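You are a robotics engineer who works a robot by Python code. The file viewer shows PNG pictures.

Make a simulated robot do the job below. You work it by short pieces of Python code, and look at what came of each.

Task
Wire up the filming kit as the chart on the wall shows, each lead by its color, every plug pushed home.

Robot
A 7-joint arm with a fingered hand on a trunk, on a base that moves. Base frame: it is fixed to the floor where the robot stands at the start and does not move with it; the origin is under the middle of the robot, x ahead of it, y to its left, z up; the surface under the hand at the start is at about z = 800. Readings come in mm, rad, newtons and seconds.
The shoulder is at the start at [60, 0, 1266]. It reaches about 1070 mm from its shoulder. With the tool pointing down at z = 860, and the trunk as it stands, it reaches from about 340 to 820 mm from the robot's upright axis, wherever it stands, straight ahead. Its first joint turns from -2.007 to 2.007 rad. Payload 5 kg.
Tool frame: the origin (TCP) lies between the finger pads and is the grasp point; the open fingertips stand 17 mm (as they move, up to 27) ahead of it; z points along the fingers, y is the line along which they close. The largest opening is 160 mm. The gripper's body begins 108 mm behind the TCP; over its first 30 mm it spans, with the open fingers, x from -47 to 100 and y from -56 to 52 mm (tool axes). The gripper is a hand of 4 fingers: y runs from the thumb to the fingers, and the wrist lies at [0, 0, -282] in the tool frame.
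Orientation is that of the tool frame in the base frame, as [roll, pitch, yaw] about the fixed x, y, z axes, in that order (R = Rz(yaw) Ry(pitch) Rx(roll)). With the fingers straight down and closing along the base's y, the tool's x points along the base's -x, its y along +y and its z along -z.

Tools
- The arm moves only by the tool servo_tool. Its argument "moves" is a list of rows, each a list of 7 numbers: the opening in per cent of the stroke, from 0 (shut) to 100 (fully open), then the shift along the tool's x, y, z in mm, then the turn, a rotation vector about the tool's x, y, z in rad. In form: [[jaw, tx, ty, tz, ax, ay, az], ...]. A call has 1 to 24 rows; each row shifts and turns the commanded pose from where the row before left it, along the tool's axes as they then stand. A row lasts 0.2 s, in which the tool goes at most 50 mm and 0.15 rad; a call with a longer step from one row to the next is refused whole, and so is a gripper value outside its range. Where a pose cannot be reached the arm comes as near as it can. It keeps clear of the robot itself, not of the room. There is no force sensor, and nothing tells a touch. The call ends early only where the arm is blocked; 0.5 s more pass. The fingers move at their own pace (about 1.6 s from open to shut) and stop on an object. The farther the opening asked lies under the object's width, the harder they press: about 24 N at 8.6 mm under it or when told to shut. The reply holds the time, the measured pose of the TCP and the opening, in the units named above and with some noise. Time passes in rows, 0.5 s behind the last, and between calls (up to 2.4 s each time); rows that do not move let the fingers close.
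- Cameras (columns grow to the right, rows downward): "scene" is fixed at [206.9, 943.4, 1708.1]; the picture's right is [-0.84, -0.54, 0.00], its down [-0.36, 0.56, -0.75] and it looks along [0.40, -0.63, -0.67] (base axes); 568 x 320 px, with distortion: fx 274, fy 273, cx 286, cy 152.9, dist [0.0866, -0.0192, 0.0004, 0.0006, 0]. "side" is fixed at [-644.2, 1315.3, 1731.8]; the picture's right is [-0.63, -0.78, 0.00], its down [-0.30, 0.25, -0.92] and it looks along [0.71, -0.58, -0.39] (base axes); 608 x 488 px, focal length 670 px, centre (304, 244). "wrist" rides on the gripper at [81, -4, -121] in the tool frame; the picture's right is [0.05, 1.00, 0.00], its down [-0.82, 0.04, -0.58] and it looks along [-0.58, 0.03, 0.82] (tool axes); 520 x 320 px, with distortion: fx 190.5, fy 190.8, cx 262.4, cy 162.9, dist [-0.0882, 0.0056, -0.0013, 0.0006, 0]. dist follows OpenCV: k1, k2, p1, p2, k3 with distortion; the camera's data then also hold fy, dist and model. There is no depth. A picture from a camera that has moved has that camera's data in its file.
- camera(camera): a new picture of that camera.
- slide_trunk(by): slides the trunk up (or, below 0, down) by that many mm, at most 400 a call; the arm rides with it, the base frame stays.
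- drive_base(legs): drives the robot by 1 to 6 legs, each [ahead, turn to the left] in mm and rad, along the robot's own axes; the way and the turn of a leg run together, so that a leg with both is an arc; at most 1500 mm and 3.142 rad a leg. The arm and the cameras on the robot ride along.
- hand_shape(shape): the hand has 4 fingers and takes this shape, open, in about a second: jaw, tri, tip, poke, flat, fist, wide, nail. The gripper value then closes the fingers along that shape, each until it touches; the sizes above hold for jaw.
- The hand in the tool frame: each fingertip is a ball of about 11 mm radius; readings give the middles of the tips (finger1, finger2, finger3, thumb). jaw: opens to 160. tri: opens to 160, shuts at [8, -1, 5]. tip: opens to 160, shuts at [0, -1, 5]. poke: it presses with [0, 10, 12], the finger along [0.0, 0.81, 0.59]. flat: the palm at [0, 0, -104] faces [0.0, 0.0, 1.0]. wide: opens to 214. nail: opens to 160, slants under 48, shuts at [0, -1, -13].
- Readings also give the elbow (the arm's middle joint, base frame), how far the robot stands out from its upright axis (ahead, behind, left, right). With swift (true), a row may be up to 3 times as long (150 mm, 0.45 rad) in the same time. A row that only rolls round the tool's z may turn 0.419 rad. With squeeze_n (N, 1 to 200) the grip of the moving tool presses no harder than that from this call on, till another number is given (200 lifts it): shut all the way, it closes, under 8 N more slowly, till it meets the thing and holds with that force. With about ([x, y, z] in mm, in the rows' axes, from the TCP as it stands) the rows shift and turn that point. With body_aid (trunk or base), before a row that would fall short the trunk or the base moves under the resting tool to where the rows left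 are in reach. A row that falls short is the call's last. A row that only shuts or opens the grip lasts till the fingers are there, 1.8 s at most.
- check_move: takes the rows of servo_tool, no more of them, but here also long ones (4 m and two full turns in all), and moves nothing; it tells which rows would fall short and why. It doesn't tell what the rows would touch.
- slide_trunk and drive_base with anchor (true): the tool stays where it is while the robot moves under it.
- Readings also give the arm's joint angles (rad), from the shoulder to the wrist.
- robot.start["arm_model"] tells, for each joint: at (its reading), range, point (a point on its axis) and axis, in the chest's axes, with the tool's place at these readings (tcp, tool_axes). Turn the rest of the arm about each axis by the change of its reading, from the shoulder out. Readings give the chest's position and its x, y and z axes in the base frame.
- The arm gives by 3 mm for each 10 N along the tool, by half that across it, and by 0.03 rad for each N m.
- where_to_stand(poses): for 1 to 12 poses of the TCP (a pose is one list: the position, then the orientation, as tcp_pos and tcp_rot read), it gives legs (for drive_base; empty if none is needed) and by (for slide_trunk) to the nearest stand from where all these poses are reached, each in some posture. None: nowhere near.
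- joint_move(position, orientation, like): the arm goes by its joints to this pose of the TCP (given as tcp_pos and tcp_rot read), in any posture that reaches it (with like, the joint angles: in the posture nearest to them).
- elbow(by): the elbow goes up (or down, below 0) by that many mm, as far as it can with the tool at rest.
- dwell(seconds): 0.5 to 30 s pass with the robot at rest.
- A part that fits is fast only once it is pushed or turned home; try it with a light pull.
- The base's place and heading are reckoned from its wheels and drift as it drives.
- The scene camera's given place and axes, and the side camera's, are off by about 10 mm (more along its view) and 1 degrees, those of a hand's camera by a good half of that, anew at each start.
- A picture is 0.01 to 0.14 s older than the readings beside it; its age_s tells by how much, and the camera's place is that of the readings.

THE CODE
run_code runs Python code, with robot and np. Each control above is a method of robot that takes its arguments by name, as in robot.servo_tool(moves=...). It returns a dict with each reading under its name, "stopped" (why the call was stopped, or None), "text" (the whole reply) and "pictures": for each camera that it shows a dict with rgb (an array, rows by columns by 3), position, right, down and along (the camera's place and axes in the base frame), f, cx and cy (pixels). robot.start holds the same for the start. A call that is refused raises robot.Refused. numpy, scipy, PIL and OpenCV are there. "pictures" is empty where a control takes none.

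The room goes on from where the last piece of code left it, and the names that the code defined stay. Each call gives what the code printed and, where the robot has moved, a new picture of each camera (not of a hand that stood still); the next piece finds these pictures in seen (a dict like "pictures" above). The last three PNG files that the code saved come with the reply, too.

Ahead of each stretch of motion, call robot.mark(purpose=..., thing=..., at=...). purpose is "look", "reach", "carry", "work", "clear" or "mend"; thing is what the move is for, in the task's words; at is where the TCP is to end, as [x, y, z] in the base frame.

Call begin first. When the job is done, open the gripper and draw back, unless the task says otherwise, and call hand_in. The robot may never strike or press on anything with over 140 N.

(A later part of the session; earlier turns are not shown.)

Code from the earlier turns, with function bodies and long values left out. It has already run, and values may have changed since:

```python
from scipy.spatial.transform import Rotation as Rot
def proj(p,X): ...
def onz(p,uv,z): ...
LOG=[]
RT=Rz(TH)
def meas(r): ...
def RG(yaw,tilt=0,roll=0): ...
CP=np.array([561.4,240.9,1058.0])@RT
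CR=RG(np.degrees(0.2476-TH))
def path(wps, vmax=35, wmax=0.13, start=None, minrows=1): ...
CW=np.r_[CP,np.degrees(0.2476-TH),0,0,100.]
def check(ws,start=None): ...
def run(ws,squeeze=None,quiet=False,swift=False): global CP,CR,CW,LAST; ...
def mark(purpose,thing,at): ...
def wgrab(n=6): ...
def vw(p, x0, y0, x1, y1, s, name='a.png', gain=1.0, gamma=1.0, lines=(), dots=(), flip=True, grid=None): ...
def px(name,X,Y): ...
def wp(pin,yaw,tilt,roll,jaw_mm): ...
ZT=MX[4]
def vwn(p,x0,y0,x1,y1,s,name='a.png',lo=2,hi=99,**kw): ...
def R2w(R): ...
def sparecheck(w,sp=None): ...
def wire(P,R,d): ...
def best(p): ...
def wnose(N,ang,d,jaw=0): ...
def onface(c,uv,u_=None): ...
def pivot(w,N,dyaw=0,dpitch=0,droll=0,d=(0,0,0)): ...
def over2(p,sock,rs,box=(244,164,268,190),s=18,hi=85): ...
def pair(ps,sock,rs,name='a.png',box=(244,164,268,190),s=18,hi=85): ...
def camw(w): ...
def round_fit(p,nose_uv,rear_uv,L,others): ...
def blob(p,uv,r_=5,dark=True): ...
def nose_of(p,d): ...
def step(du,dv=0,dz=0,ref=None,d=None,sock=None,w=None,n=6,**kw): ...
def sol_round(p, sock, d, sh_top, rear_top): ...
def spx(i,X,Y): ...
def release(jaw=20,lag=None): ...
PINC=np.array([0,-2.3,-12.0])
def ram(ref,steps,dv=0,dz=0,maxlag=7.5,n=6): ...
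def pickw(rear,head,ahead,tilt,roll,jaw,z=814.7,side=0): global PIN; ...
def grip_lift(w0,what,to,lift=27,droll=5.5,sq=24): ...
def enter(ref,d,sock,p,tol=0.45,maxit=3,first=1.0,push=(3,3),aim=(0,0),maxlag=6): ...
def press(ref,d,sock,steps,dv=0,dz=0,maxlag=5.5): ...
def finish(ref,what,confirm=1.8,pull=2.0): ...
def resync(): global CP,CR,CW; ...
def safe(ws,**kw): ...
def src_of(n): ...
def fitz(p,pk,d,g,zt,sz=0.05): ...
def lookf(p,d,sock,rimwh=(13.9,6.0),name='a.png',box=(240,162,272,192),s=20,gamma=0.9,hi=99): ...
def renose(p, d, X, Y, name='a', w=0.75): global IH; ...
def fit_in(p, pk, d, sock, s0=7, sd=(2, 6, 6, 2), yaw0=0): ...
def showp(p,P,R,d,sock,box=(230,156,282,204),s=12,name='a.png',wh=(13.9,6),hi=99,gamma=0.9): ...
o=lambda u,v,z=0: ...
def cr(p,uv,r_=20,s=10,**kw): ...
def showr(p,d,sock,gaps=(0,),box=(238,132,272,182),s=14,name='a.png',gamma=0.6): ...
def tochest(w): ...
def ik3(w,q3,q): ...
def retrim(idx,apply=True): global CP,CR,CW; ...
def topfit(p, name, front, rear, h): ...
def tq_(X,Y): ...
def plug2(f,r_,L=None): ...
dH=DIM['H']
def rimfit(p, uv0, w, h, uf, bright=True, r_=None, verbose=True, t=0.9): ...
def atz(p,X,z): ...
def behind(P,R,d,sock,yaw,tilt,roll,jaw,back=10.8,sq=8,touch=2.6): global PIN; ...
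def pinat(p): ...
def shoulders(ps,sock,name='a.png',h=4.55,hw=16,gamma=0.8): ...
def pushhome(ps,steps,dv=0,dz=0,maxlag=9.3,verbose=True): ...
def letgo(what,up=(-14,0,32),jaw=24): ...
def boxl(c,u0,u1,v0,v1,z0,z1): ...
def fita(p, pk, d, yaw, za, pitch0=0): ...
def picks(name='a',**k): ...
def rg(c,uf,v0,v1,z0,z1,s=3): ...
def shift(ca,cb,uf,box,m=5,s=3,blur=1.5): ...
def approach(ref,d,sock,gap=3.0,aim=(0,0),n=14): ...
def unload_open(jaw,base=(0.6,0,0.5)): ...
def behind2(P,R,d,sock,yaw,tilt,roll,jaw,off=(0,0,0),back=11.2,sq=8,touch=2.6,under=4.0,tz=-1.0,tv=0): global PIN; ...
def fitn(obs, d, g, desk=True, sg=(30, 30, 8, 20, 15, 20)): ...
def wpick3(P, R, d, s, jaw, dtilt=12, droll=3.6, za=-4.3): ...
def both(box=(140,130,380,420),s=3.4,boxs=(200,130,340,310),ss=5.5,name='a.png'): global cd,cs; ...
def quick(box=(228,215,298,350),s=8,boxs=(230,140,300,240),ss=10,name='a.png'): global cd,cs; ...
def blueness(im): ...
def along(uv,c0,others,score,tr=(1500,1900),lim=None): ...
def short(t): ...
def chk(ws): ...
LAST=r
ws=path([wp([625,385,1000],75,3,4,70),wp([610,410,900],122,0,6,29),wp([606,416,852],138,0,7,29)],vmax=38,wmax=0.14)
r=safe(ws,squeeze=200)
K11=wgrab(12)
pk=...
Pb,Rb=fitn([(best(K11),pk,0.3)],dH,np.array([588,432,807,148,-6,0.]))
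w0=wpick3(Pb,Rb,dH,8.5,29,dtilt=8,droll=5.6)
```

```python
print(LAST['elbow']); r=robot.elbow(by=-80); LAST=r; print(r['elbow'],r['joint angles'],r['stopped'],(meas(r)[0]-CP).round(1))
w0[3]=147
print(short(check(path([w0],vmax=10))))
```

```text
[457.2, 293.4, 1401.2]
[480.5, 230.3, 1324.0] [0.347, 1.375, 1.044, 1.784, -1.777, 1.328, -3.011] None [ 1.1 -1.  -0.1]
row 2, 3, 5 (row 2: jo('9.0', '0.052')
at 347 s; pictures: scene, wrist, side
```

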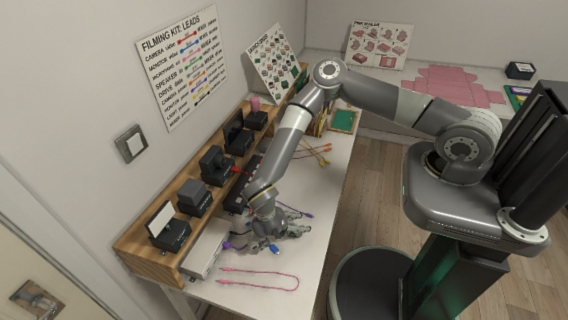

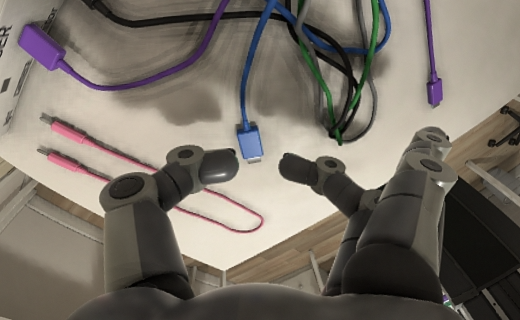

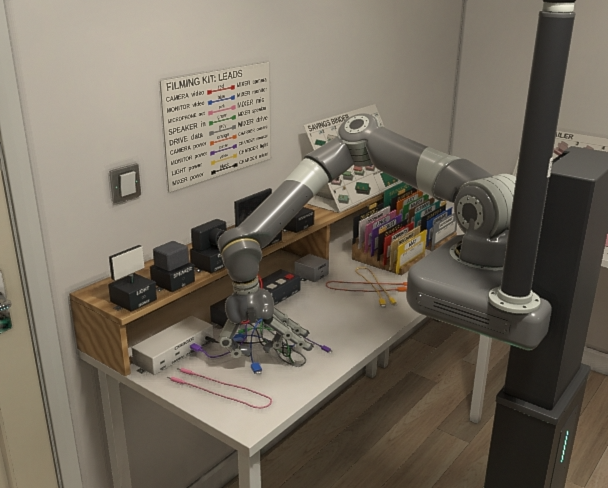

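```python
def fk(q,r=None):
    r=r or LAST; am=robot.start['arm_model']; R=np.eye(3); t=np.zeros(3)
    for i in range(7):
        a=np.array(am['axis'][i]); p=np.array(am['point'][i]); Q=Rot.from_rotvec(a/np.linalg.norm(a)*(q[i]-am['at'][i])).as_matrix()
        t=t+R@(p-Q@p); R=R@Q
    return R@np.array(am['tcp'])+t, R@np.array(am['tool_axes']).T
print([k for k in LAST.keys()])
```

```text
['stopped', 'text', 'clock', 'tcp_pos', 'tcp_rot', 'gripper_width', 'shape', 'fingertips', 'joint angles', 'elbow', 'trunk travel left (down, up)', 'robot x, y, heading', 'stands out', 'chest position', 'chest axes', 'pictures']
at 347 s; pictures: none, as the robot has not moved
```

```python
def fkd(q,dz=0):
    A=np.array(LAST['chest axes']); A=A if abs(A[0]@A[0]-1)<0.1 else A
    P,R=fk(q); C=np.array(A).T; return (np.array(LAST['chest position'])+[0,0,dz]+C@P)@RT, RT.T@C@R
q0=np.array(LAST['joint angles']); P_,R_=fkd(q0); print(P_.round(1),np.round(R2w(R_),1),CW.round(1),LAST['chest position'],LAST['trunk travel left (down, up)'])
rng=np.array(robot.start['arm_model']['range'])
def maxyaw(P,tilt,roll,sign=1,q=q0,y0=135,dz=0):
    from scipy.optimize import minimize
    def con(x):
        p,R=fkd(x[:7],dz); return np.r_[(p-P)/300,Rot.from_matrix(R@RG(x[7]*57.3,tilt,roll).T).as_rotvec()]
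    o=minimize(lambda x:-sign*x[7],np.r_[np.clip(q,rng[:,0],rng[:,1]),y0/57.3],constraints=[dict(type='eq',fun=con)],bounds=list(map(tuple,rng))+[(-9,9)],method='SLSQP'); return round(o.x[7]*57.3,1),o.x[:7].round(2),o.success
for tilt,roll in ((0,7),(0,4),(5,4),(9,4),(5,8)):
    print(tilt,roll,maxyaw(w0[:3],tilt,roll),maxyaw(w0[:3],tilt,roll,dz=110)[0])
```

```text
[604.5 412.3 841.8] [138.1  -0.1   6.9] [603.5 413.2 840.4 138.    0.    7.   18.1] [39.4, 219.9, 1268.0] [-875.0, 115.0]
0 7 (np.float64(139.9), array([ 0.2 ,  1.3 ,  0.83,  1.73, -1.57,  1.09, -3.  ]), True) 142.9
0 4 (np.float64(143.9), array([ 0.21,  1.27,  0.8 ,  1.78, -1.57,  0.99, -3.  ]), True) 147.8
5 4 (np.float64(136.4), array([ 0.31,  1.35,  0.9 ,  1.74, -1.57,  1.06, -3.  ]), True) 138.0
9 4 (np.float64(131.4), array([ 0.39,  1.41,  0.97,  1.72, -1.57,  1.1 , -3.  ]), True) 131.7
5 8 (np.float64(132.0), array([ 0.3 ,  1.39,  0.93,  1.68, -1.57,  1.18, -3.  ]), True) 132.8
at 347 s; pictures: none, as the robot has not moved
```

```python
H=RG(141,1,3); w0=np.r_[Pb-Rb[:,0]*(dH[0]-8.5)-H@[0,-2.0,-4.6],141,1,3,30/1.6]; print(w0.round(1))
wm=w0+[0,0,16,-1.5,0,0.5,0]
ws=path([wm,w0],vmax=11); print(short(check(ws)))
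r=safe(ws); K12=wgrab(6); c=best(K12)
vw(K12,200,100,320,200,8,'a.png',gamma=0.8,lines=[(proj(c,l),(0,255,0)) for l in wire(Pb,Rb,dH)])
```

```text
[607.1 416.1 803.5 141.    1.    3.   18.8]
ok
t 348.5 cmd [607.1 416.1 803.5 141.    1.    3.   18.8] err [ 1.8  0.  -1. ] [0.13 0.09 0.26] w 29.5 q [ 0.36  1.44  1.    1.78 -1.83  1.21 -3.  ] tips [0.3, 25.6, -12.3] [-0.6, -26.6, -14.4]
at 348 s; pictures: scene, wrist, side, a.png
```

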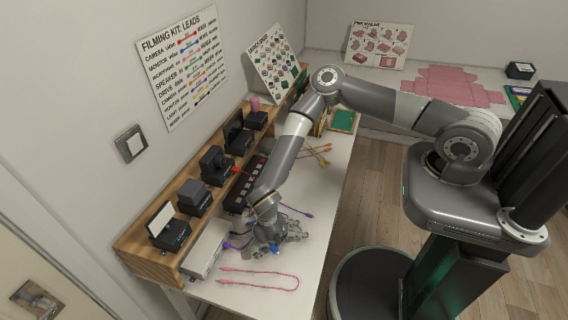

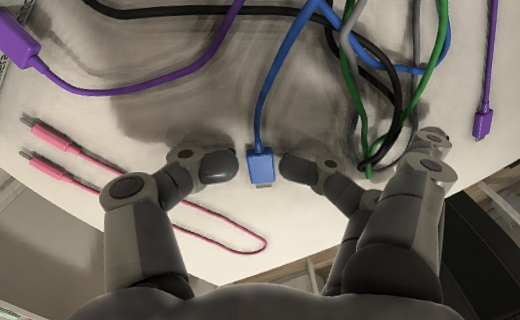

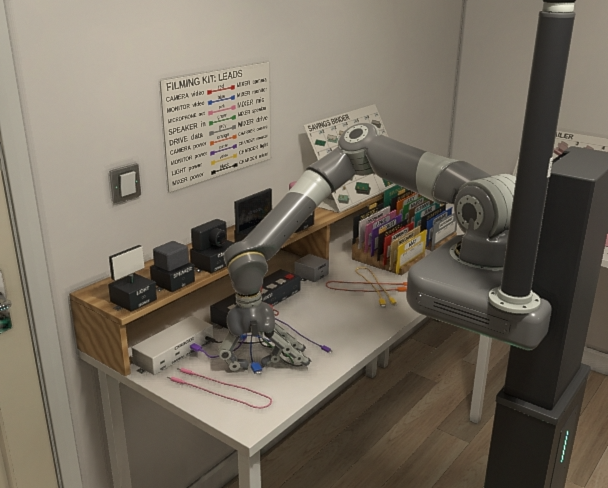

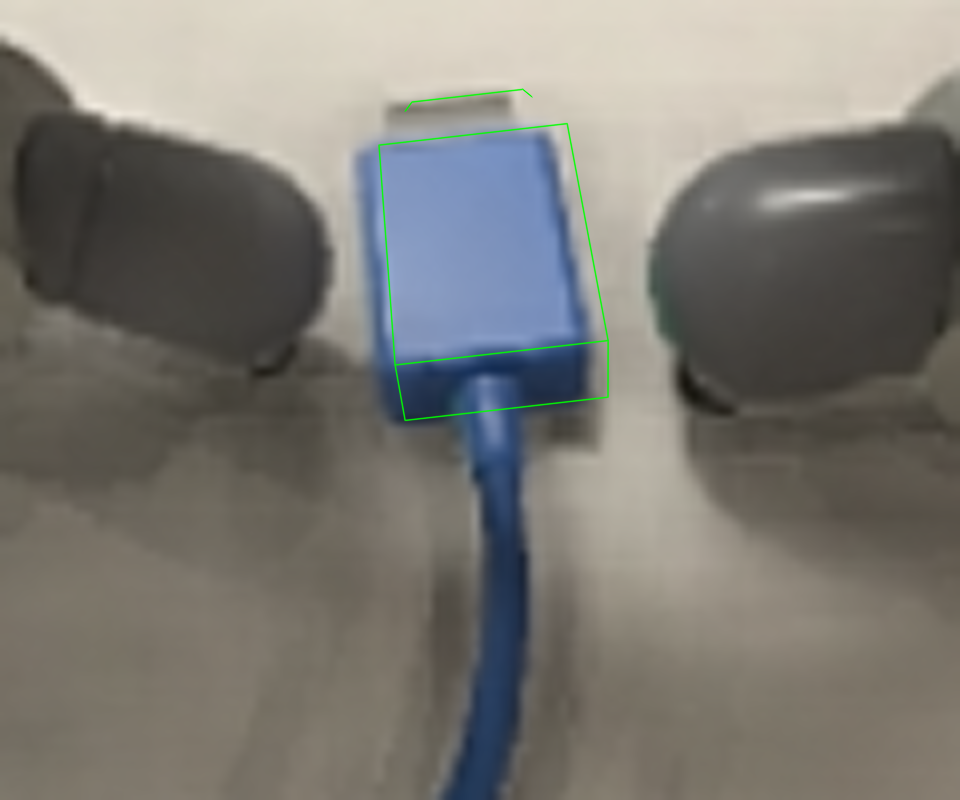

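```python
w1=w0.copy(); w1[6]=0
run([w1],squeeze=5)
mark('carry','blue lead plug to MIXER monitor',[745,151,822])
ws=[w1+[0,0,30*f,-14*g,0,4*g,0] for f,g in [(0.18,0.1),(0.48,0.35),(0.8,0.7),(1,1)]]
r=run(ws,squeeze=24); print(r['fingertips'])
K12=wgrab(6); vw(K12,200,100,320,200,8,'a.png',gamma=0.8)
```

```text
t 349.6 cmd [607.1 416.1 803.5 141.    1.    3.    0. ] err [2.5 0.  0.5] [0.14 0.01 0.2 ] w 17.0 q [ 0.36  1.43  1.    1.78 -1.83  1.21 -3.  ] tips [-0.5, 16.6, -12.7] [0.3, -22.2, -15.4]
t 350.9 cmd [607.1 416.1 833.5 127.    1.    7.    0. ] err [ 1.5  0.4 -0.5] [-0.19  0.03 -0.1 ] w 11.3 q [ 0.35  1.41  1.05  1.74 -1.75  1.32 -2.86] tips [-0.4, 14.9, -11.0] [-0.4, -21.4, -13.3]
[[30.9, 113.3, -5.0], [-0.4, 14.9, -11.0], [-30.0, 111.9, -5.1], [-0.4, -21.4, -13.3]]
at 351 s; pictures: scene, wrist, side, a.png
```

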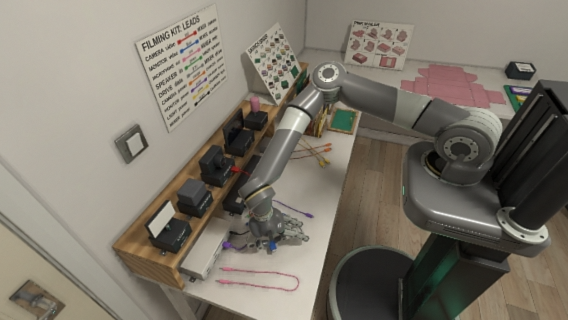

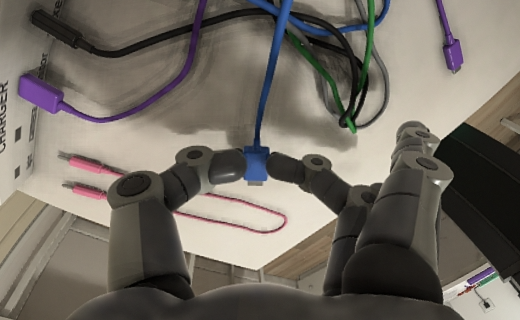

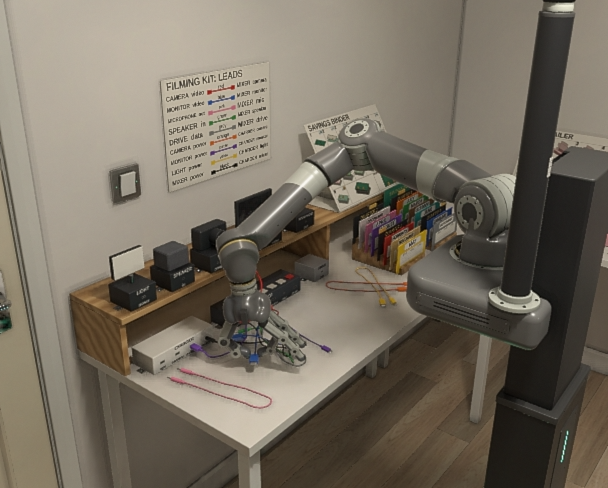

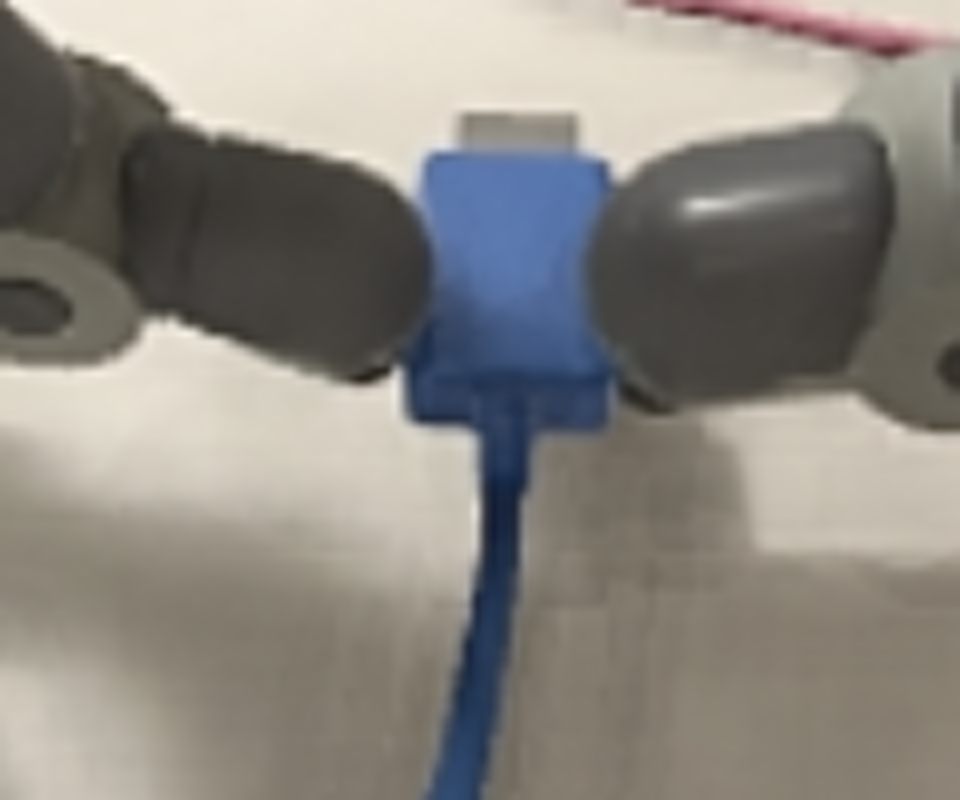

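```python
ws=path([np.r_[592,375,925,95,2,6,0],np.r_[578,275,945,48,4,5,0],np.r_[600,175,915,14,4,4,0],np.r_[680,150,872,6,4,4,0],np.r_[712,149,852,6,4,4,0]],vmax=34,wmax=0.14); print(len(ws),short(check(ws)))
r=safe(ws); print(r['fingertips']); W1=wgrab(14); best(W1)
vw(W1,170,40,470,220,4.4,'b.png',gamma=0.75)
vwn(W1,228,130,290,200,14,'a.png',gamma=0.8)
```

```text
20 ok
t 355.4 cmd [712. 149. 852.   6.   4.   4.   0.] err [0.2 0.9 0.1] [0.03 0.1  0.33] w 9.6 q [ 0.96  1.45  1.14  1.72 -1.83  1.22 -1.28] tips [-0.4, 14.9, -11.0] [0.0, -21.1, -13.1]
[[30.1, 95.0, 5.4], [-0.4, 14.9, -11.0], [-29.8, 96.0, 3.7], [0.0, -21.1, -13.1]]
at 355 s; pictures: scene, wrist, side, b.png, a.png
```

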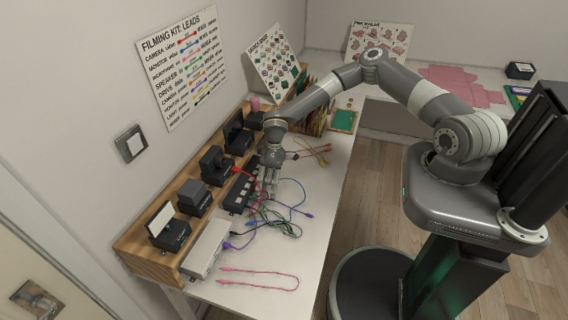

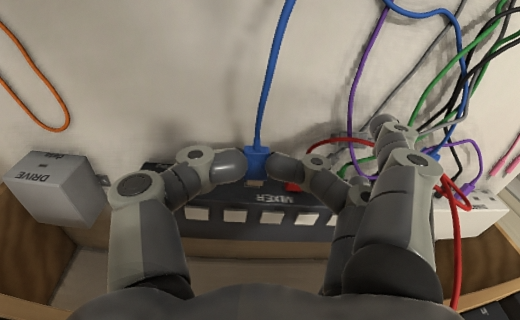

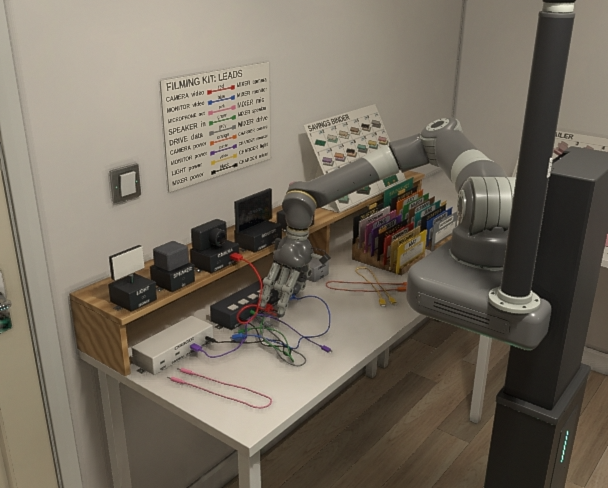

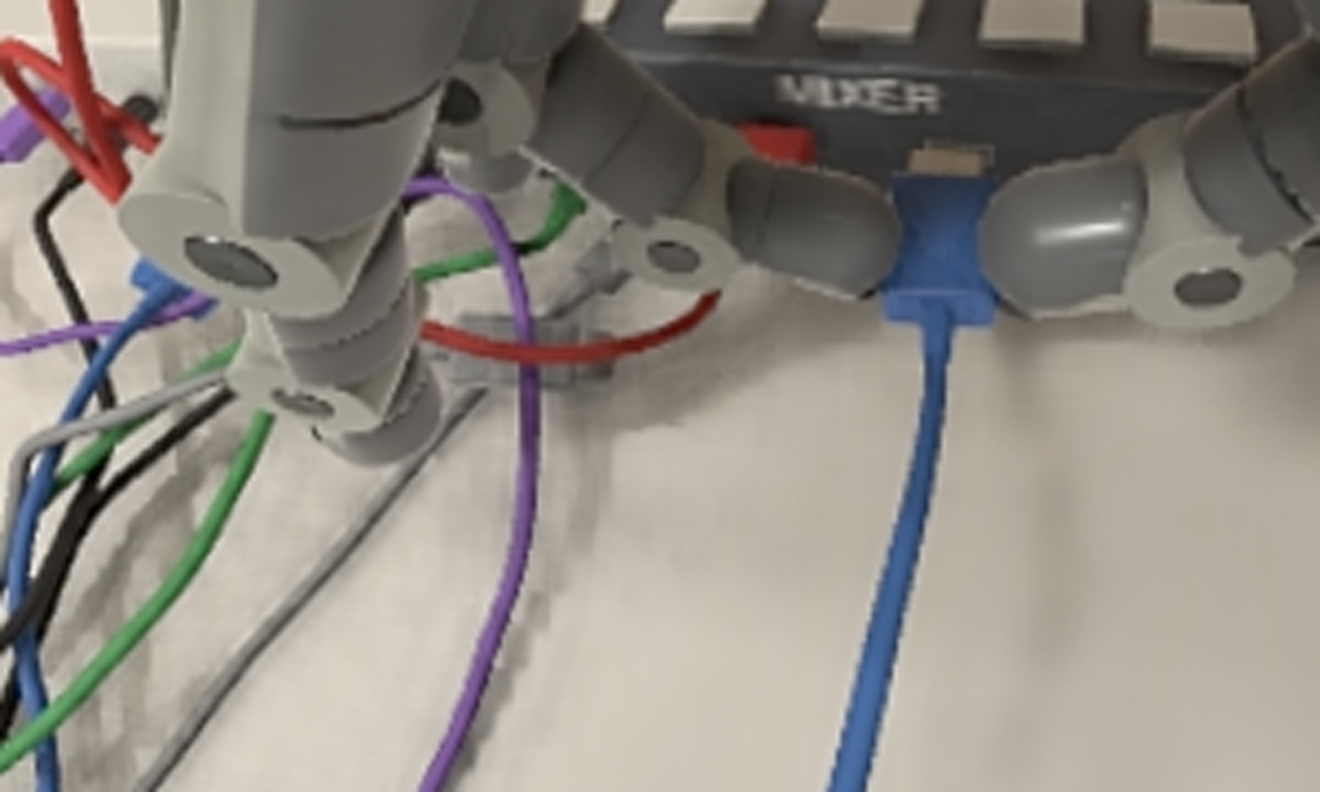

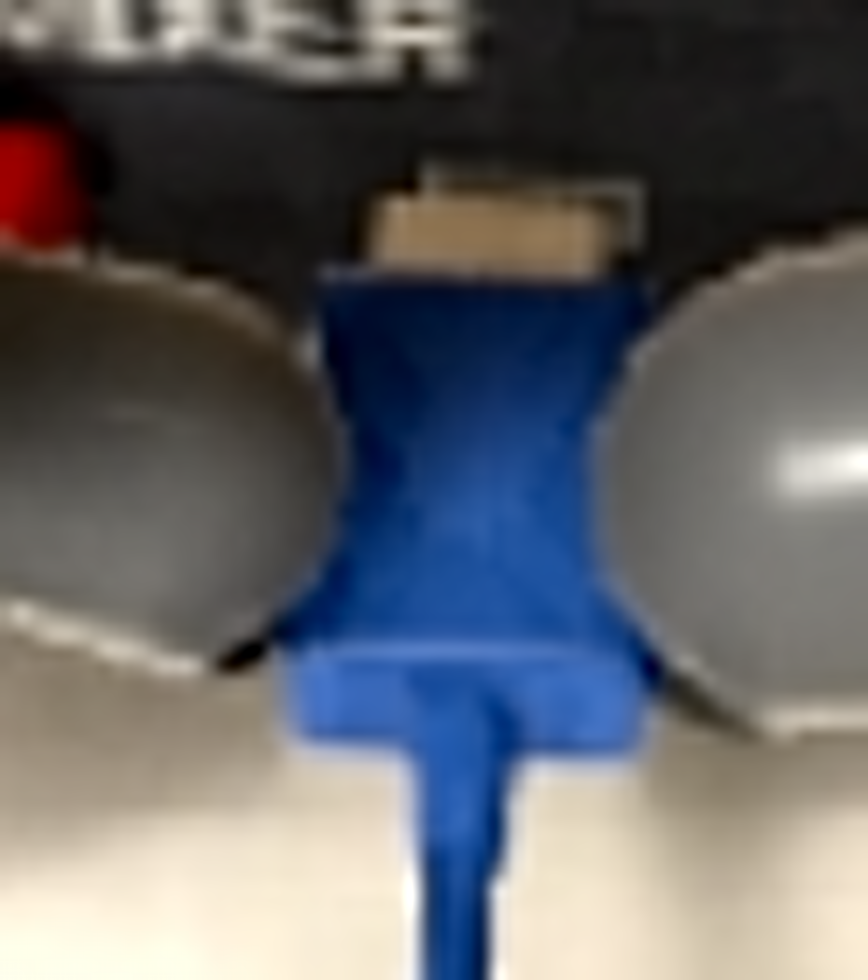

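```python
d=dH
pk=picks(flt=(320,272),frt=(655,284),rlt=(280,646),rrt=(650,652),rlb=(290,742),rrb=(642,756),nlt=(385,196),nrt=(600,203))
y=fita(W1,pk,d,6,-2.8); print(y.round(1))
c=best(W1); print(onface(c,px('a',530,215),774.8), onface(c,px('a',425,172),774.8), onface(c,px('a',638,188),774.8))
for yw in (5,8):
    w=wnose([776.8,151,825.1],[yw,0,0],d); print(w.round(1),sparecheck(w))
for nm,a in dict(A_rear=(455,350),A_front=(575,350),A_nose=(612,355),Cr=(590,285),Cn=(625,240)).items(): print(nm,onz(c,px('b',*a),ZT+8).round())
```

```text
IH [-20.49  -3.12  -1.08] hand ang [0.4 4.8 2.5] cost 10.5 fat 0.33
[732.7 148.4 854.3   5.9  -0.8   1.5]
[774.871 151.814 822.824] [774.838 160.291 826.762] [774.905 143.055 826.711]
[747.  151.5 822.5   5.4   4.8   2.5   0. ] [array([767.9, 249.9, 825.5]), array([708.6, 243.6, 818.8])]
[747.  149.9 822.5   8.4   4.8   2.5   0. ] [array([762.7, 249.3, 825.5]), array([703.9, 239.9, 818.8])]
A_rear [707. 268. 810.]
A_front [711. 237. 810.]
A_nose [711. 227. 810.]
Cr [731. 241. 810.]
Cn [746. 238. 810.]
at 355 s; pictures: none, as the robot has not moved
```

```python
for i,l in enumerate(LOG):
    w=l[0]
    if w[0]>715 and w[2]<850 and i>60: print(i,w.round(1),(l[1]-w[:3]).round(1),l[3][2],l[3][1],l[3][3],l[4])
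```

```text
] [-29.3, 94.4, 5.2] [0.4, 8.1, -11.3] [0.1, -16.8, -12.8] 0.2
91 [737.7 250.3 825.9  -0.    9.1  25.    0. ] [-0.6  0.1  1. ] [-29.3, 94.4, 5.2] [0.4, 8.1, -11.3] [0.1, -16.8, -12.8] 0.2
92 [738.  251.2 825.2  -0.    9.1  25.    0. ] [-0.4  1.3  0.8] [-29.3, 94.4, 5.2] [0.4, 8.1, -11.3] [0.1, -16.8, -12.8] 0.2
93 [738.  250.5 825.8  -0.    9.1  25.    0. ] [-0.6  1.8  0.4] [-29.3, 94.4, 5.2] [0.4, 8.1, -11.3] [0.1, -16.8, -12.8] 0.2
94 [740.5 250.1 826.3  -0.    9.1  25.    0. ] [-1.1  0.9 -1.2] [-29.3, 94.4, 5.2] [0.4, 8.1, -11.3] [0.1, -16.8, -12.8] 0.2
95 [743.  250.1 826.3  -0.    9.1  25.    0. ] [-1.3  1.5 -0.7] [-29.3, 94.4, 5.2] [0.4, 8.1, -11.3] [0.1, -16.8, -12.8] 0.2
96 [747.  249.6 825.8  -0.    9.1  25.    0. ] [-2.1  2.1 -0.6] [-29.3, 94.4, 5.2] [0.4, 8.1, -11.3] [0.1, -16.8, -12.8] 0.2
97 [751.  249.6 825.8  -0.    9.1  25.    0. ] [-3.6  1.3 -0.1] [-29.3, 94.4, 5.2] [0.4, 8.1, -11.3] [0.1, -16.8, -12.8] 0.2
98 [754.  249.6 825.8  -0.    9.1  25.    0. ] [-4.5  1.3 -0.7] [-29.3, 94.4, 5.2] [0.4, 8.1, -11.3] [0.1, -16.8, -12.8] 0.2
99 [757.  249.6 825.8  -0.    9.1  25.    0. ] [-4.5  3.   0. ] [-29.3, 94.4, 5.2] [0.4, 8.1, -11.3] [0.1, -16.8, -12.8] 0.2
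100 [758.8 249.6 825.8  -0.    9.1  25.    0. ] [-5.   2.2 -0.9] [-29.3, 94.4, 5.2] [0.4, 8.1, -11.3] [0.1, -16.8, -12.8] 0.2
101 [752.3 249.6 825.8  -0.    9.1  25.    0. ] [ 1.4  2.  -1. ] [-29.3, 94.4, 5.2] [0.4, 8.1, -11.3] [0.1, -16.8, -12.8] 0.2
102 [754.1 249.6 825.8  -0.    9.1  25.   12.5] [-0.6  0.6  0. ] [-30.1, 121.7, -12.1] [-0.4, 20.8, -11.8] [0.5, -22.5, -13.8] 19.7
115 [737.3 463.1 822.6  10.7  11.7   5.    0. ] [0.1 0.5 0.8] [-30.0, 92.2, 4.8] [-0.6, 13.2, -10.8] [0.8, -19.4, -12.8] 5.8
116 [746.9 463.8 821.2  10.7  11.7   5.    0. ] [-1.2  2.   2.7] [-29.6, 94.3, 5.0] [0.6, 13.7, -11.2] [0.0, -18.1, -13.5] 6.1
117 [749.3 464.2 819.6  10.7  11.7   5.    0. ] [-1.9 -0.2  3.1] [-29.6, 94.3, 5.0] [0.6, 13.7, -11.2] [0.0, -18.1, -13.5] 6.1
118 [752.3 464.7 820.8  10.7  11.7   5.    0. ] [-3.6  0.5  3.6] [-29.6, 94.3, 5.0] [0.6, 13.7, -11.2] [0.0, -18.1, -13.5] 6.1
119 [754.8 466.7 821.1  10.7  11.7   5.    0. ] [-5.5 -1.3  3.2] [-29.6, 94.3, 5.0] [0.6, 13.7, -11.2] [0.0, -18.1, -13.5] 6.1
120 [751.2 465.3 821.5  10.7  11.7   5.    0. ] [-2.  -0.   2.9] [-29.6, 94.3, 5.0] [0.6, 13.7, -11.2] [0.0, -18.1, -13.5] 6.0
121 [751.2 469.5 821.5  10.7  11.7   5.    0. ] [-0.2 -1.   1.5] [-29.6, 94.3, 5.0] [-0.1, 12.7, -10.3] [0.3, -19.2, -13.3] 7.0
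122 [748.  466.2 822.3  10.7  11.7   5.    0. ] [1.1 1.1 2. ] [-29.7, 111.6, -4.4] [0.4, 14.3, -11.4] [0.3, -19.2, -13.3] 7.7
123 [744.  466.1 822.3  10.7  11.7   5.    0. ] [1.9 1.3 1.4] [-30.2, 113.1, -4.7] [0.4, 14.3, -11.4] [0.3, -19.2, -13.3] 8.0
124 [746.  470.6 822.3  10.7  11.7   5.    0. ] [ 0.9 -0.7  1.2] [-30.2, 113.1, -4.7] [-0.3, 14.0, -12.3] [-0.3, -20.7, -12.7] 8.4
125 [746.3 472.1 822.3  10.7  11.7   5.    0. ] [ 0.9 -1.3  0.7] [-30.2, 113.1, -4.7] [-0.1, 13.9, -11.2] [-0.3, -20.7, -12.7] 8.5
126 [750.8 470.9 822.3  11.3  11.7   5.    0. ] [-3.  -1.8  1. ] [-30.1, 94.6, 4.1] [0.1, 13.2, -11.8] [-0.3, -20.7, -12.7] 6.5
127 [754.  469.1 822.9  11.3  11.7   5.    0. ] [-4.9 -1.1  0.2] [-29.2, 94.5, 3.8] [0.1, 13.2, -11.8] [0.0, -19.0, -12.8] 6.0
128 [749.3 467.5 822.9  11.3  11.7   5.    8.8] [1.1 1.4 1.9] [-29.7, 96.2, 4.1] [0.2, 16.9, -11.3] [0.3, -22.6, -14.2] 14.9
129 [730.2 462.2 818.4   6.   10.    3.   10.6] [0.2 1.8 0.7] [-30.0, 122.4, -11.4] [-0.1, 18.5, -12.5] [0.3, -22.6, -14.2] 17.2
130 [730.2 462.2 818.4   6.   10.    3.    0. ] [0.  2.2 0.8] [-30.1, 118.8, -10.3] [-0.3, 8.3, -11.1] [0.1, -12.8, -13.3] 0.0
131 [733.1 468.  818.4   6.   10.    3.    0. ] [0.2 0.6 2.4] [-30.0, 102.6, 0.8] [-0.3, 7.3, -12.5] [-0.2, -12.0, -13.9] 0.0
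132 [736.6 468.8 818.4   6.   10.    3.    0. ] [-3.1 -0.1  1.9] [-30.2, 104.4, -0.1] [-0.3, 7.3, -12.5] [-0.2, -12.0, -13.9] 0.0
133 [739.8 468.8 821.    6.   10.    3.    0. ] [-6.5 -0.6 -1.5] [-30.2, 104.4, -0.1] [-0.3, 7.3, -12.5] [-0.2, -12.0, -13.9] 0.0
134 [735.5 470.8 822.4   6.   10.    3.    0. ] [-1.4  0.1 -0.4] [-30.2, 104.4, -0.1] [-0.4, 7.1, -12.4] [-0.2, -12.0, -13.9] 0.0
135 [738.7 469.5 821.5   6.   10.    3.    0. ] [-3.7 -0.3 -0.5] [-30.2, 104.4, -0.1] [-0.4, 7.1, -12.4] [-0.1, -12.4, -14.2] 0.0
136 [741.5 469.5 821.5   6.   10.    3.    0. ] [-5.4  0.6 -0.5] [-30.2, 104.4, -0.1] [-0.4, 7.1, -12.4] [-0.1, -12.4, -14.2] 0.0
137 [744.7 471.9 822.7   6.   10.    3.    0. ] [-6.8 -0.8  0.6] [-30.2, 104.4, -0.1] [-0.4, 7.1, -12.4] [-0.5, -12.9, -13.8] 0.0
138 [747.7 471.9 822.7   6.   10.    3.    0. ] [-9.6 -2.3  0.5] [-30.2, 104.4, -0.1] [-0.5, 6.6, -13.1] [-0.5, -12.9, -13.8] 0.0
139 [749.9 471.9 822.7   6.   10.    3.    0. ] [-11.7  -2.2   0.3] [-30.2, 104.4, -0.1] [-0.3, 5.6, -13.1] [-0.5, -12.9, -13.8] 0.0
140 [751.7 471.9 822.7   6.   10.    3.    0. ] [-13.4  -2.2  -0. ] [-30.2, 104.4, -0.1] [-0.3, 5.6, -13.1] [-0.5, -12.9, -13.8] 0.0
141 [739.7 468.6 821.2   6.   10.    3.   13.8] [-0.1  1.5  1.2] [-30.5, 123.8, -13.6] [0.5, 20.6, -11.4] [0.1, -21.7, -14.6] 15.9
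144 [736.9 420.9 814.7   7.   12.   14.   12.5] [ 0.8  0.4 -0.2] [-29.4, 125.1, -15.6] [-0.4, 21.5, -11.4] [0.0, -23.8, -13.3] 21.5
145 [736.9 420.9 814.7   7.   12.   14.    0. ] [0.6 0.5 0. ] [-30.1, 118.5, -8.4] [0.6, 8.7, -11.1] [-0.4, -14.6, -12.8] 0.0
146 [740.4 420.9 815.7   7.   12.   14.    0. ] [-2.1  0.7  0.4] [-30.9, 116.9, -9.3] [0.6, 8.7, -11.1] [0.0, -14.7, -13.9] 0.0
147 [743.4 420.9 815.7   7.   12.   14.    0. ] [-3.5  0.7 -0.5] [-30.5, 117.6, -7.3] [0.3, 8.1, -11.8] [0.0, -14.7, -13.9] 0.0
148 [746.4 420.9 815.7   7.   12.   14.    0. ] [-6.5  0.7 -0.5] [-30.5, 117.6, -7.3] [0.3, 8.1, -11.8] [0.0, -14.7, -13.9] 0.0
149 [739.1 420.4 814.2   7.   12.   14.   13.8] [1.  0.6 0.4] [-29.7, 124.3, -13.8] [0.4, 19.7, -12.0] [0.3, -21.6, -13.8] 15.9
159 [728.3 198.5 822.3   7.4  14.8  12.    0. ] [ 0.2  1.1 -0.6] [-30.5, 96.4, 4.5] [-0.5, 15.3, -11.3] [-0.2, -21.7, -13.0] 11.1
160 [739.9 199.1 821.9   7.4  14.8  12.    0. ] [ 0.3  0.  -1.2] [-30.5, 96.4, 4.5] [-0.5, 15.3, -11.3] [-0.2, -21.7, -13.0] 11.1
161 [742.9 199.8 822.5   7.4  14.8  12.    0. ] [-1.  -0.1 -1.1] [-30.5, 96.4, 4.5] [-0.5, 15.3, -11.3] [0.1, -19.2, -12.1] 11.0
162 [745.9 200.  822.5   7.4  14.8  12.    0. ] [-2.3 -0.   0.7] [-30.5, 95.6, 5.4] [-0.5, 15.3, -11.3] [0.0, -20.6, -14.1] 10.9
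163 [748.1 200.2 825.1   6.4   9.6  11.1   0. ] [-4.1 -0.5 -0.9] [-30.4, 94.0, 4.8] [-0.4, 16.7, -10.2] [0.2, -20.0, -13.2] 10.0
164 [749.6 199.1 824.8   7.4   9.6  11.1   0. ] [-3.8 -1.  -0.5] [-30.4, 94.0, 4.8] [-0.4, 16.7, -10.2] [0.2, -20.0, -13.2] 10.0
165 [744.  198.4 824.5   7.4   9.6  11.1   0. ] [ 1.5 -0.5  0.1] [-30.4, 94.0, 4.8] [-0.4, 16.7, -10.2] [0.2, -20.0, -13.2] 9.4
166 [744.8 198.1 824.5   7.4   9.6  11.1  13.1] [ 0.   0.4 -2.1] [-29.6, 125.4, -15.2] [0.6, 21.4, -10.5] [0.3, -24.6, -13.3] 20.7
167 [728.1 197.2 819.7   3.5  10.   11.5   0. ] [-0.5  1.1 -1.7] [-29.6, 125.4, -15.2] [-1.0, 9.3, -11.4] [-0.3, -13.2, -13.6] 0.0
168 [730.6 202.6 822.    3.5  10.   11.5   0. ] [ 0.2 -0.2 -0.2] [-30.8, 100.4, 2.0] [-0.3, 6.2, -12.8] [0.0, -13.2, -15.2] 0.0
169 [728.1 197.2 815.9   3.5  10.   11.5   0. ] [-0.  -0.5 -0.3] [-29.9, 119.9, -10.7] [0.0, 9.1, -10.7] [0.1, -12.0, -12.7] 0.0
170 [730.4 203.1 820.5   3.5  10.   11.5   0. ] [-2.3 -1.3 -2.7] [-30.3, 104.5, 0.1] [0.2, 7.9, -10.9] [0.1, -12.0, -12.7] 0.0
171 [733.9 205.1 823.1   3.5  10.   11.5   0. ] [-4.1 -0.1 -1.3] [-30.1, 95.6, 3.5] [0.2, 7.9, -10.9] [0.1, -12.0, -12.7] 0.0
172 [736.9 205.1 823.1   3.5  10.   11.5   0. ] [-4.3  0.6 -0.2] [-30.1, 95.6, 3.5] [0.2, 7.9, -10.9] [0.1, -12.0, -12.7] 0.0
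173 [740.9 203.6 823.1   3.5  10.   11.5   0. ] [-5.5 -0.2 -2.3] [-30.1, 95.6, 3.5] [0.2, 7.9, -10.9] [0.1, -12.0, -12.7] 0.0
174 [743.7 203.6 823.1   3.5  10.   11.5   0. ] [-7.9 -0.5 -2.2] [-30.1, 95.6, 3.5] [0.2, 7.9, -10.9] [0.1, -12.0, -12.7] 0.0
175 [733.1 202.8 822.3   3.5  10.   11.5  15. ] [ 1.1 -0.9 -0.7] [-29.9, 118.4, -10.0] [-0.1, 20.0, -11.6] [-0.2, -22.1, -13.6] 15.9
at 355 s; pictures: none, as the robot has not moved
```

```python
mark('mend','blue lead plug, grip anew',[700,150,804])
H=RG(6,11,12.5)
Ps=np.array([722,150,ZT+4.55+1.6])
w0=np.r_[Ps-H@IH[0]*[1,1,0]-[0,0,(H@[0,-2.5,-2.8])[2]],6,11,12.5,0]; print(w0.round(1))
w1=w0+[0,0,-1.6,0,0,0,28/1.6]
ws=path([w0+[3,0,14,0,-1,-1,0],w0],vmax=14)
r=run(ws,squeeze=6); print(r['fingertips'])
r=run([w0+[0,0,-0.8,0,0,0,28/1.6],w1],squeeze=200)
K13=wgrab(10); best(K13); vw(K13,210,110,310,200,10,'a.png',gamma=0.8)
```

```text
[701.8 152.  806.4   6.   11.   12.5   0. ]
t 356.9 cmd [701.8 152.  806.4   6.   11.   12.5   0. ] err [ 2.5 -0.9  3.5] [ 0.49 -0.18 -0.09] w 10.9 q [ 1.11  1.58  1.14  1.78 -1.86  1.02 -1.26] tips [0.3, 15.8, -10.9] [-0.3, -20.1, -14.3]
[[30.1, 95.0, 5.4], [0.3, 15.8, -10.9], [-29.8, 96.0, 3.7], [-0.3, -20.1, -14.3]]
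t 358.2 cmd [701.8 152.  804.8   6.   11.   12.5  17.5] err [ 1.5 -1.5  0.1] [-0.03 -0.04 -0.07] w 27.8 q [ 1.1   1.58  1.14  1.77 -1.86  1.01 -1.25] tips [-0.7, 24.5, -11.1] [-0.3, -26.7, -14.0]
at 358 s; pictures: scene, wrist, side, a.png
```

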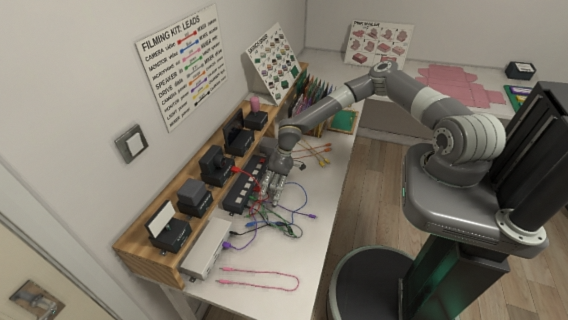

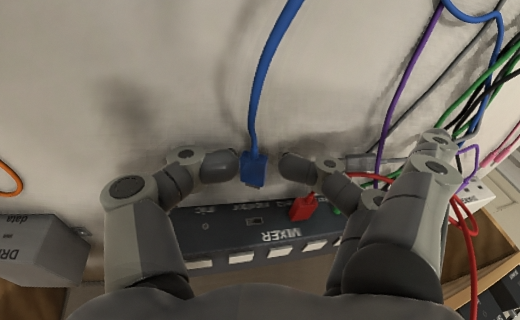

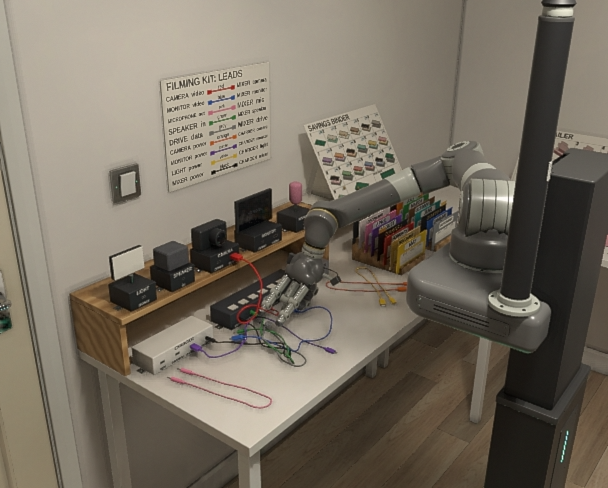

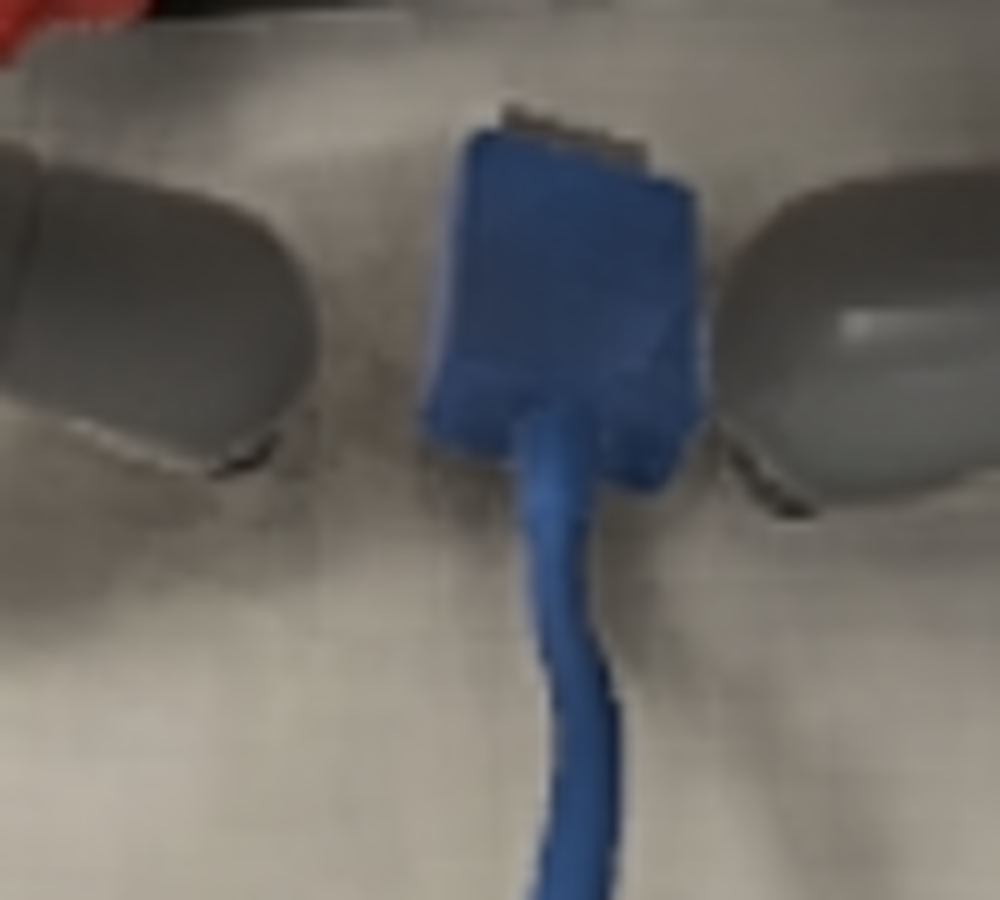

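```python
vwn(K13,228,135,278,195,18,'a.png',gamma=0.7,hi=90)
```

```text
at 358 s; pictures: a.png
```

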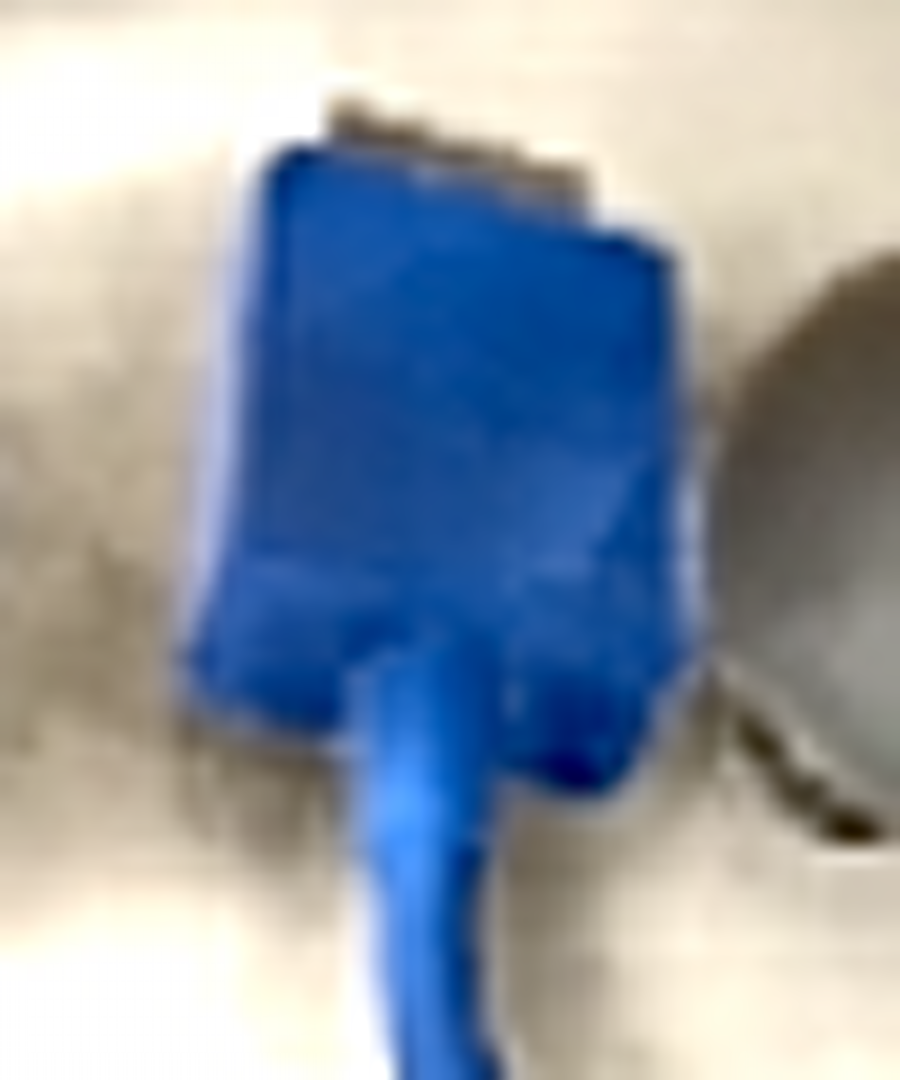

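```python
pk=picks(flt=(270,140),frt=(676,248),rlt=(238,545),rrt=(696,652),rlb=(178,695),rrb=(612,806),nlt=(338,96),nrt=(585,160))
Pb,Rb=fitn([(best(K13),pk,0.3)],dH,np.array([722,150,809,6,-6,15.]))
showp(K13,Pb,Rb,dH,np.array([774.8,151.7,824.5]),box=(228,135,278,235),s=9)
print(short(check(path([wpick3(Pb,Rb,dH,8.5,29)]))),wpick3(Pb,Rb,dH,8.5,29).round(1))
```

```text
shoulder [724.9 147.3 811. ] ang [ 6.3 -1.8 27. ] rear [696.  144.2 811.9] cost 5.4
ok [704.8 149.  809.    5.2   9.9  30.6  18.1]
at 358 s; pictures: scene, wrist, side, a.png
```

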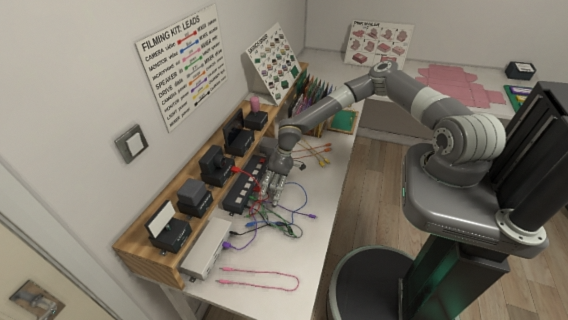

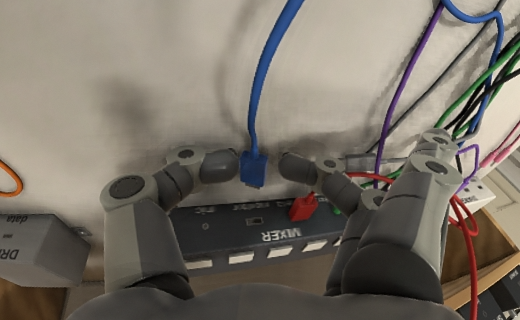

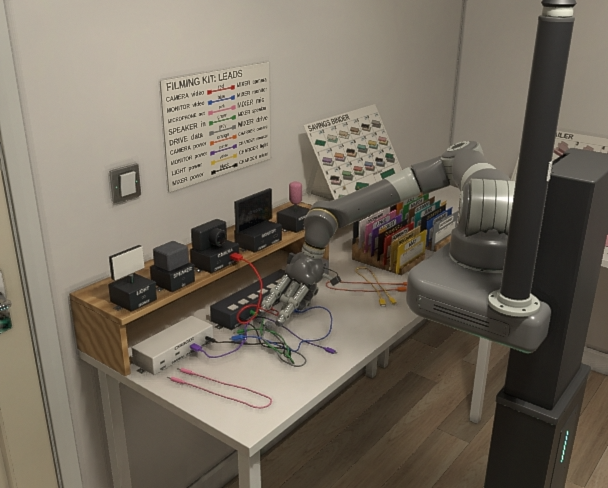

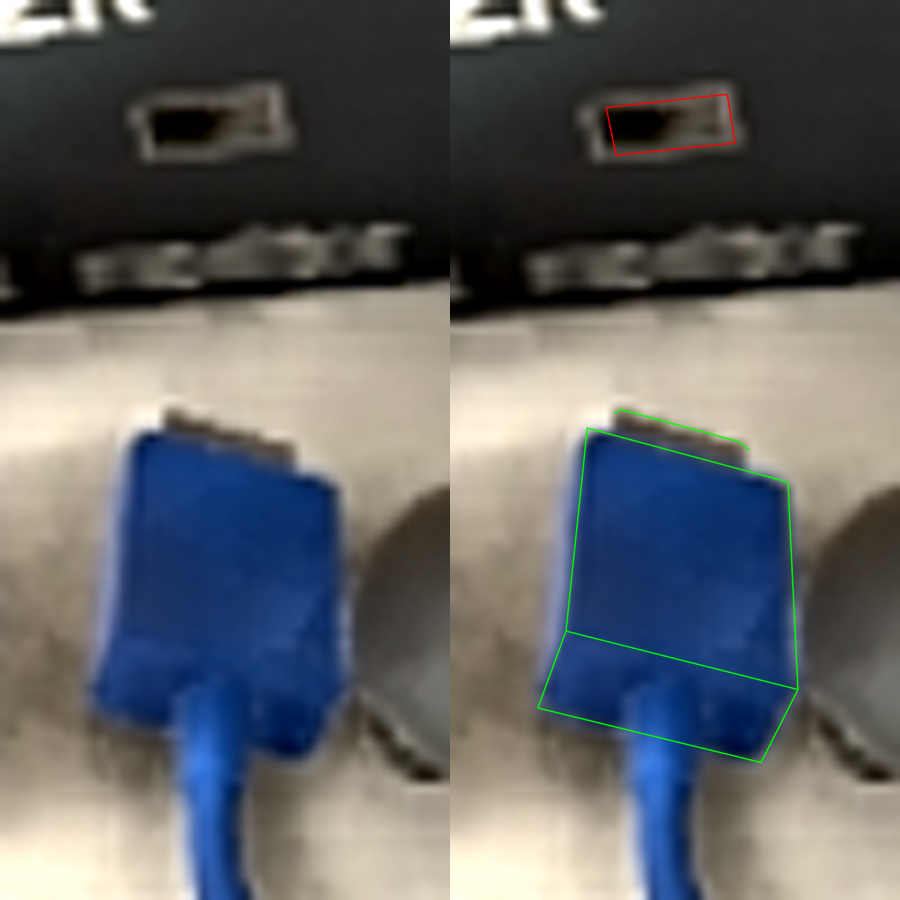

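```python
PIN=np.array([0,20.5,-11.5])
f=lambda v,z,j=20: wp([700.6,v,z],6,11,12.5,j)
print((CP+CR@[0,24.5,-11.1]).round(1))
w0=f(167.5,819.0); print(w0.round(1))
ws=[f(167,829,24),f(161,834.5),f(156,833),f(157,828.5),f(161,824.5),f(165,821),w0]
r=run(ws); K14=wgrab(4)
vwn(K14,218,125,298,205,11,'a.png',gamma=0.7,hi=90)
```

```text
[697.4 173.2 820.8]
[704.6 150.3 803.5   6.   11.   12.5  12.5]
t 360.0 cmd [704.6 150.3 803.5   6.   11.   12.5  12.5] err [ 2.3 -0.4  0.7] [0.14 0.03 0.08] w 19.6 q [ 1.09  1.58  1.13  1.76 -1.84  1.   -1.26] tips [-0.4, 20.2, -11.5] [0.6, -23.3, -13.4]
at 360 s; pictures: scene, wrist, side, a.png
```

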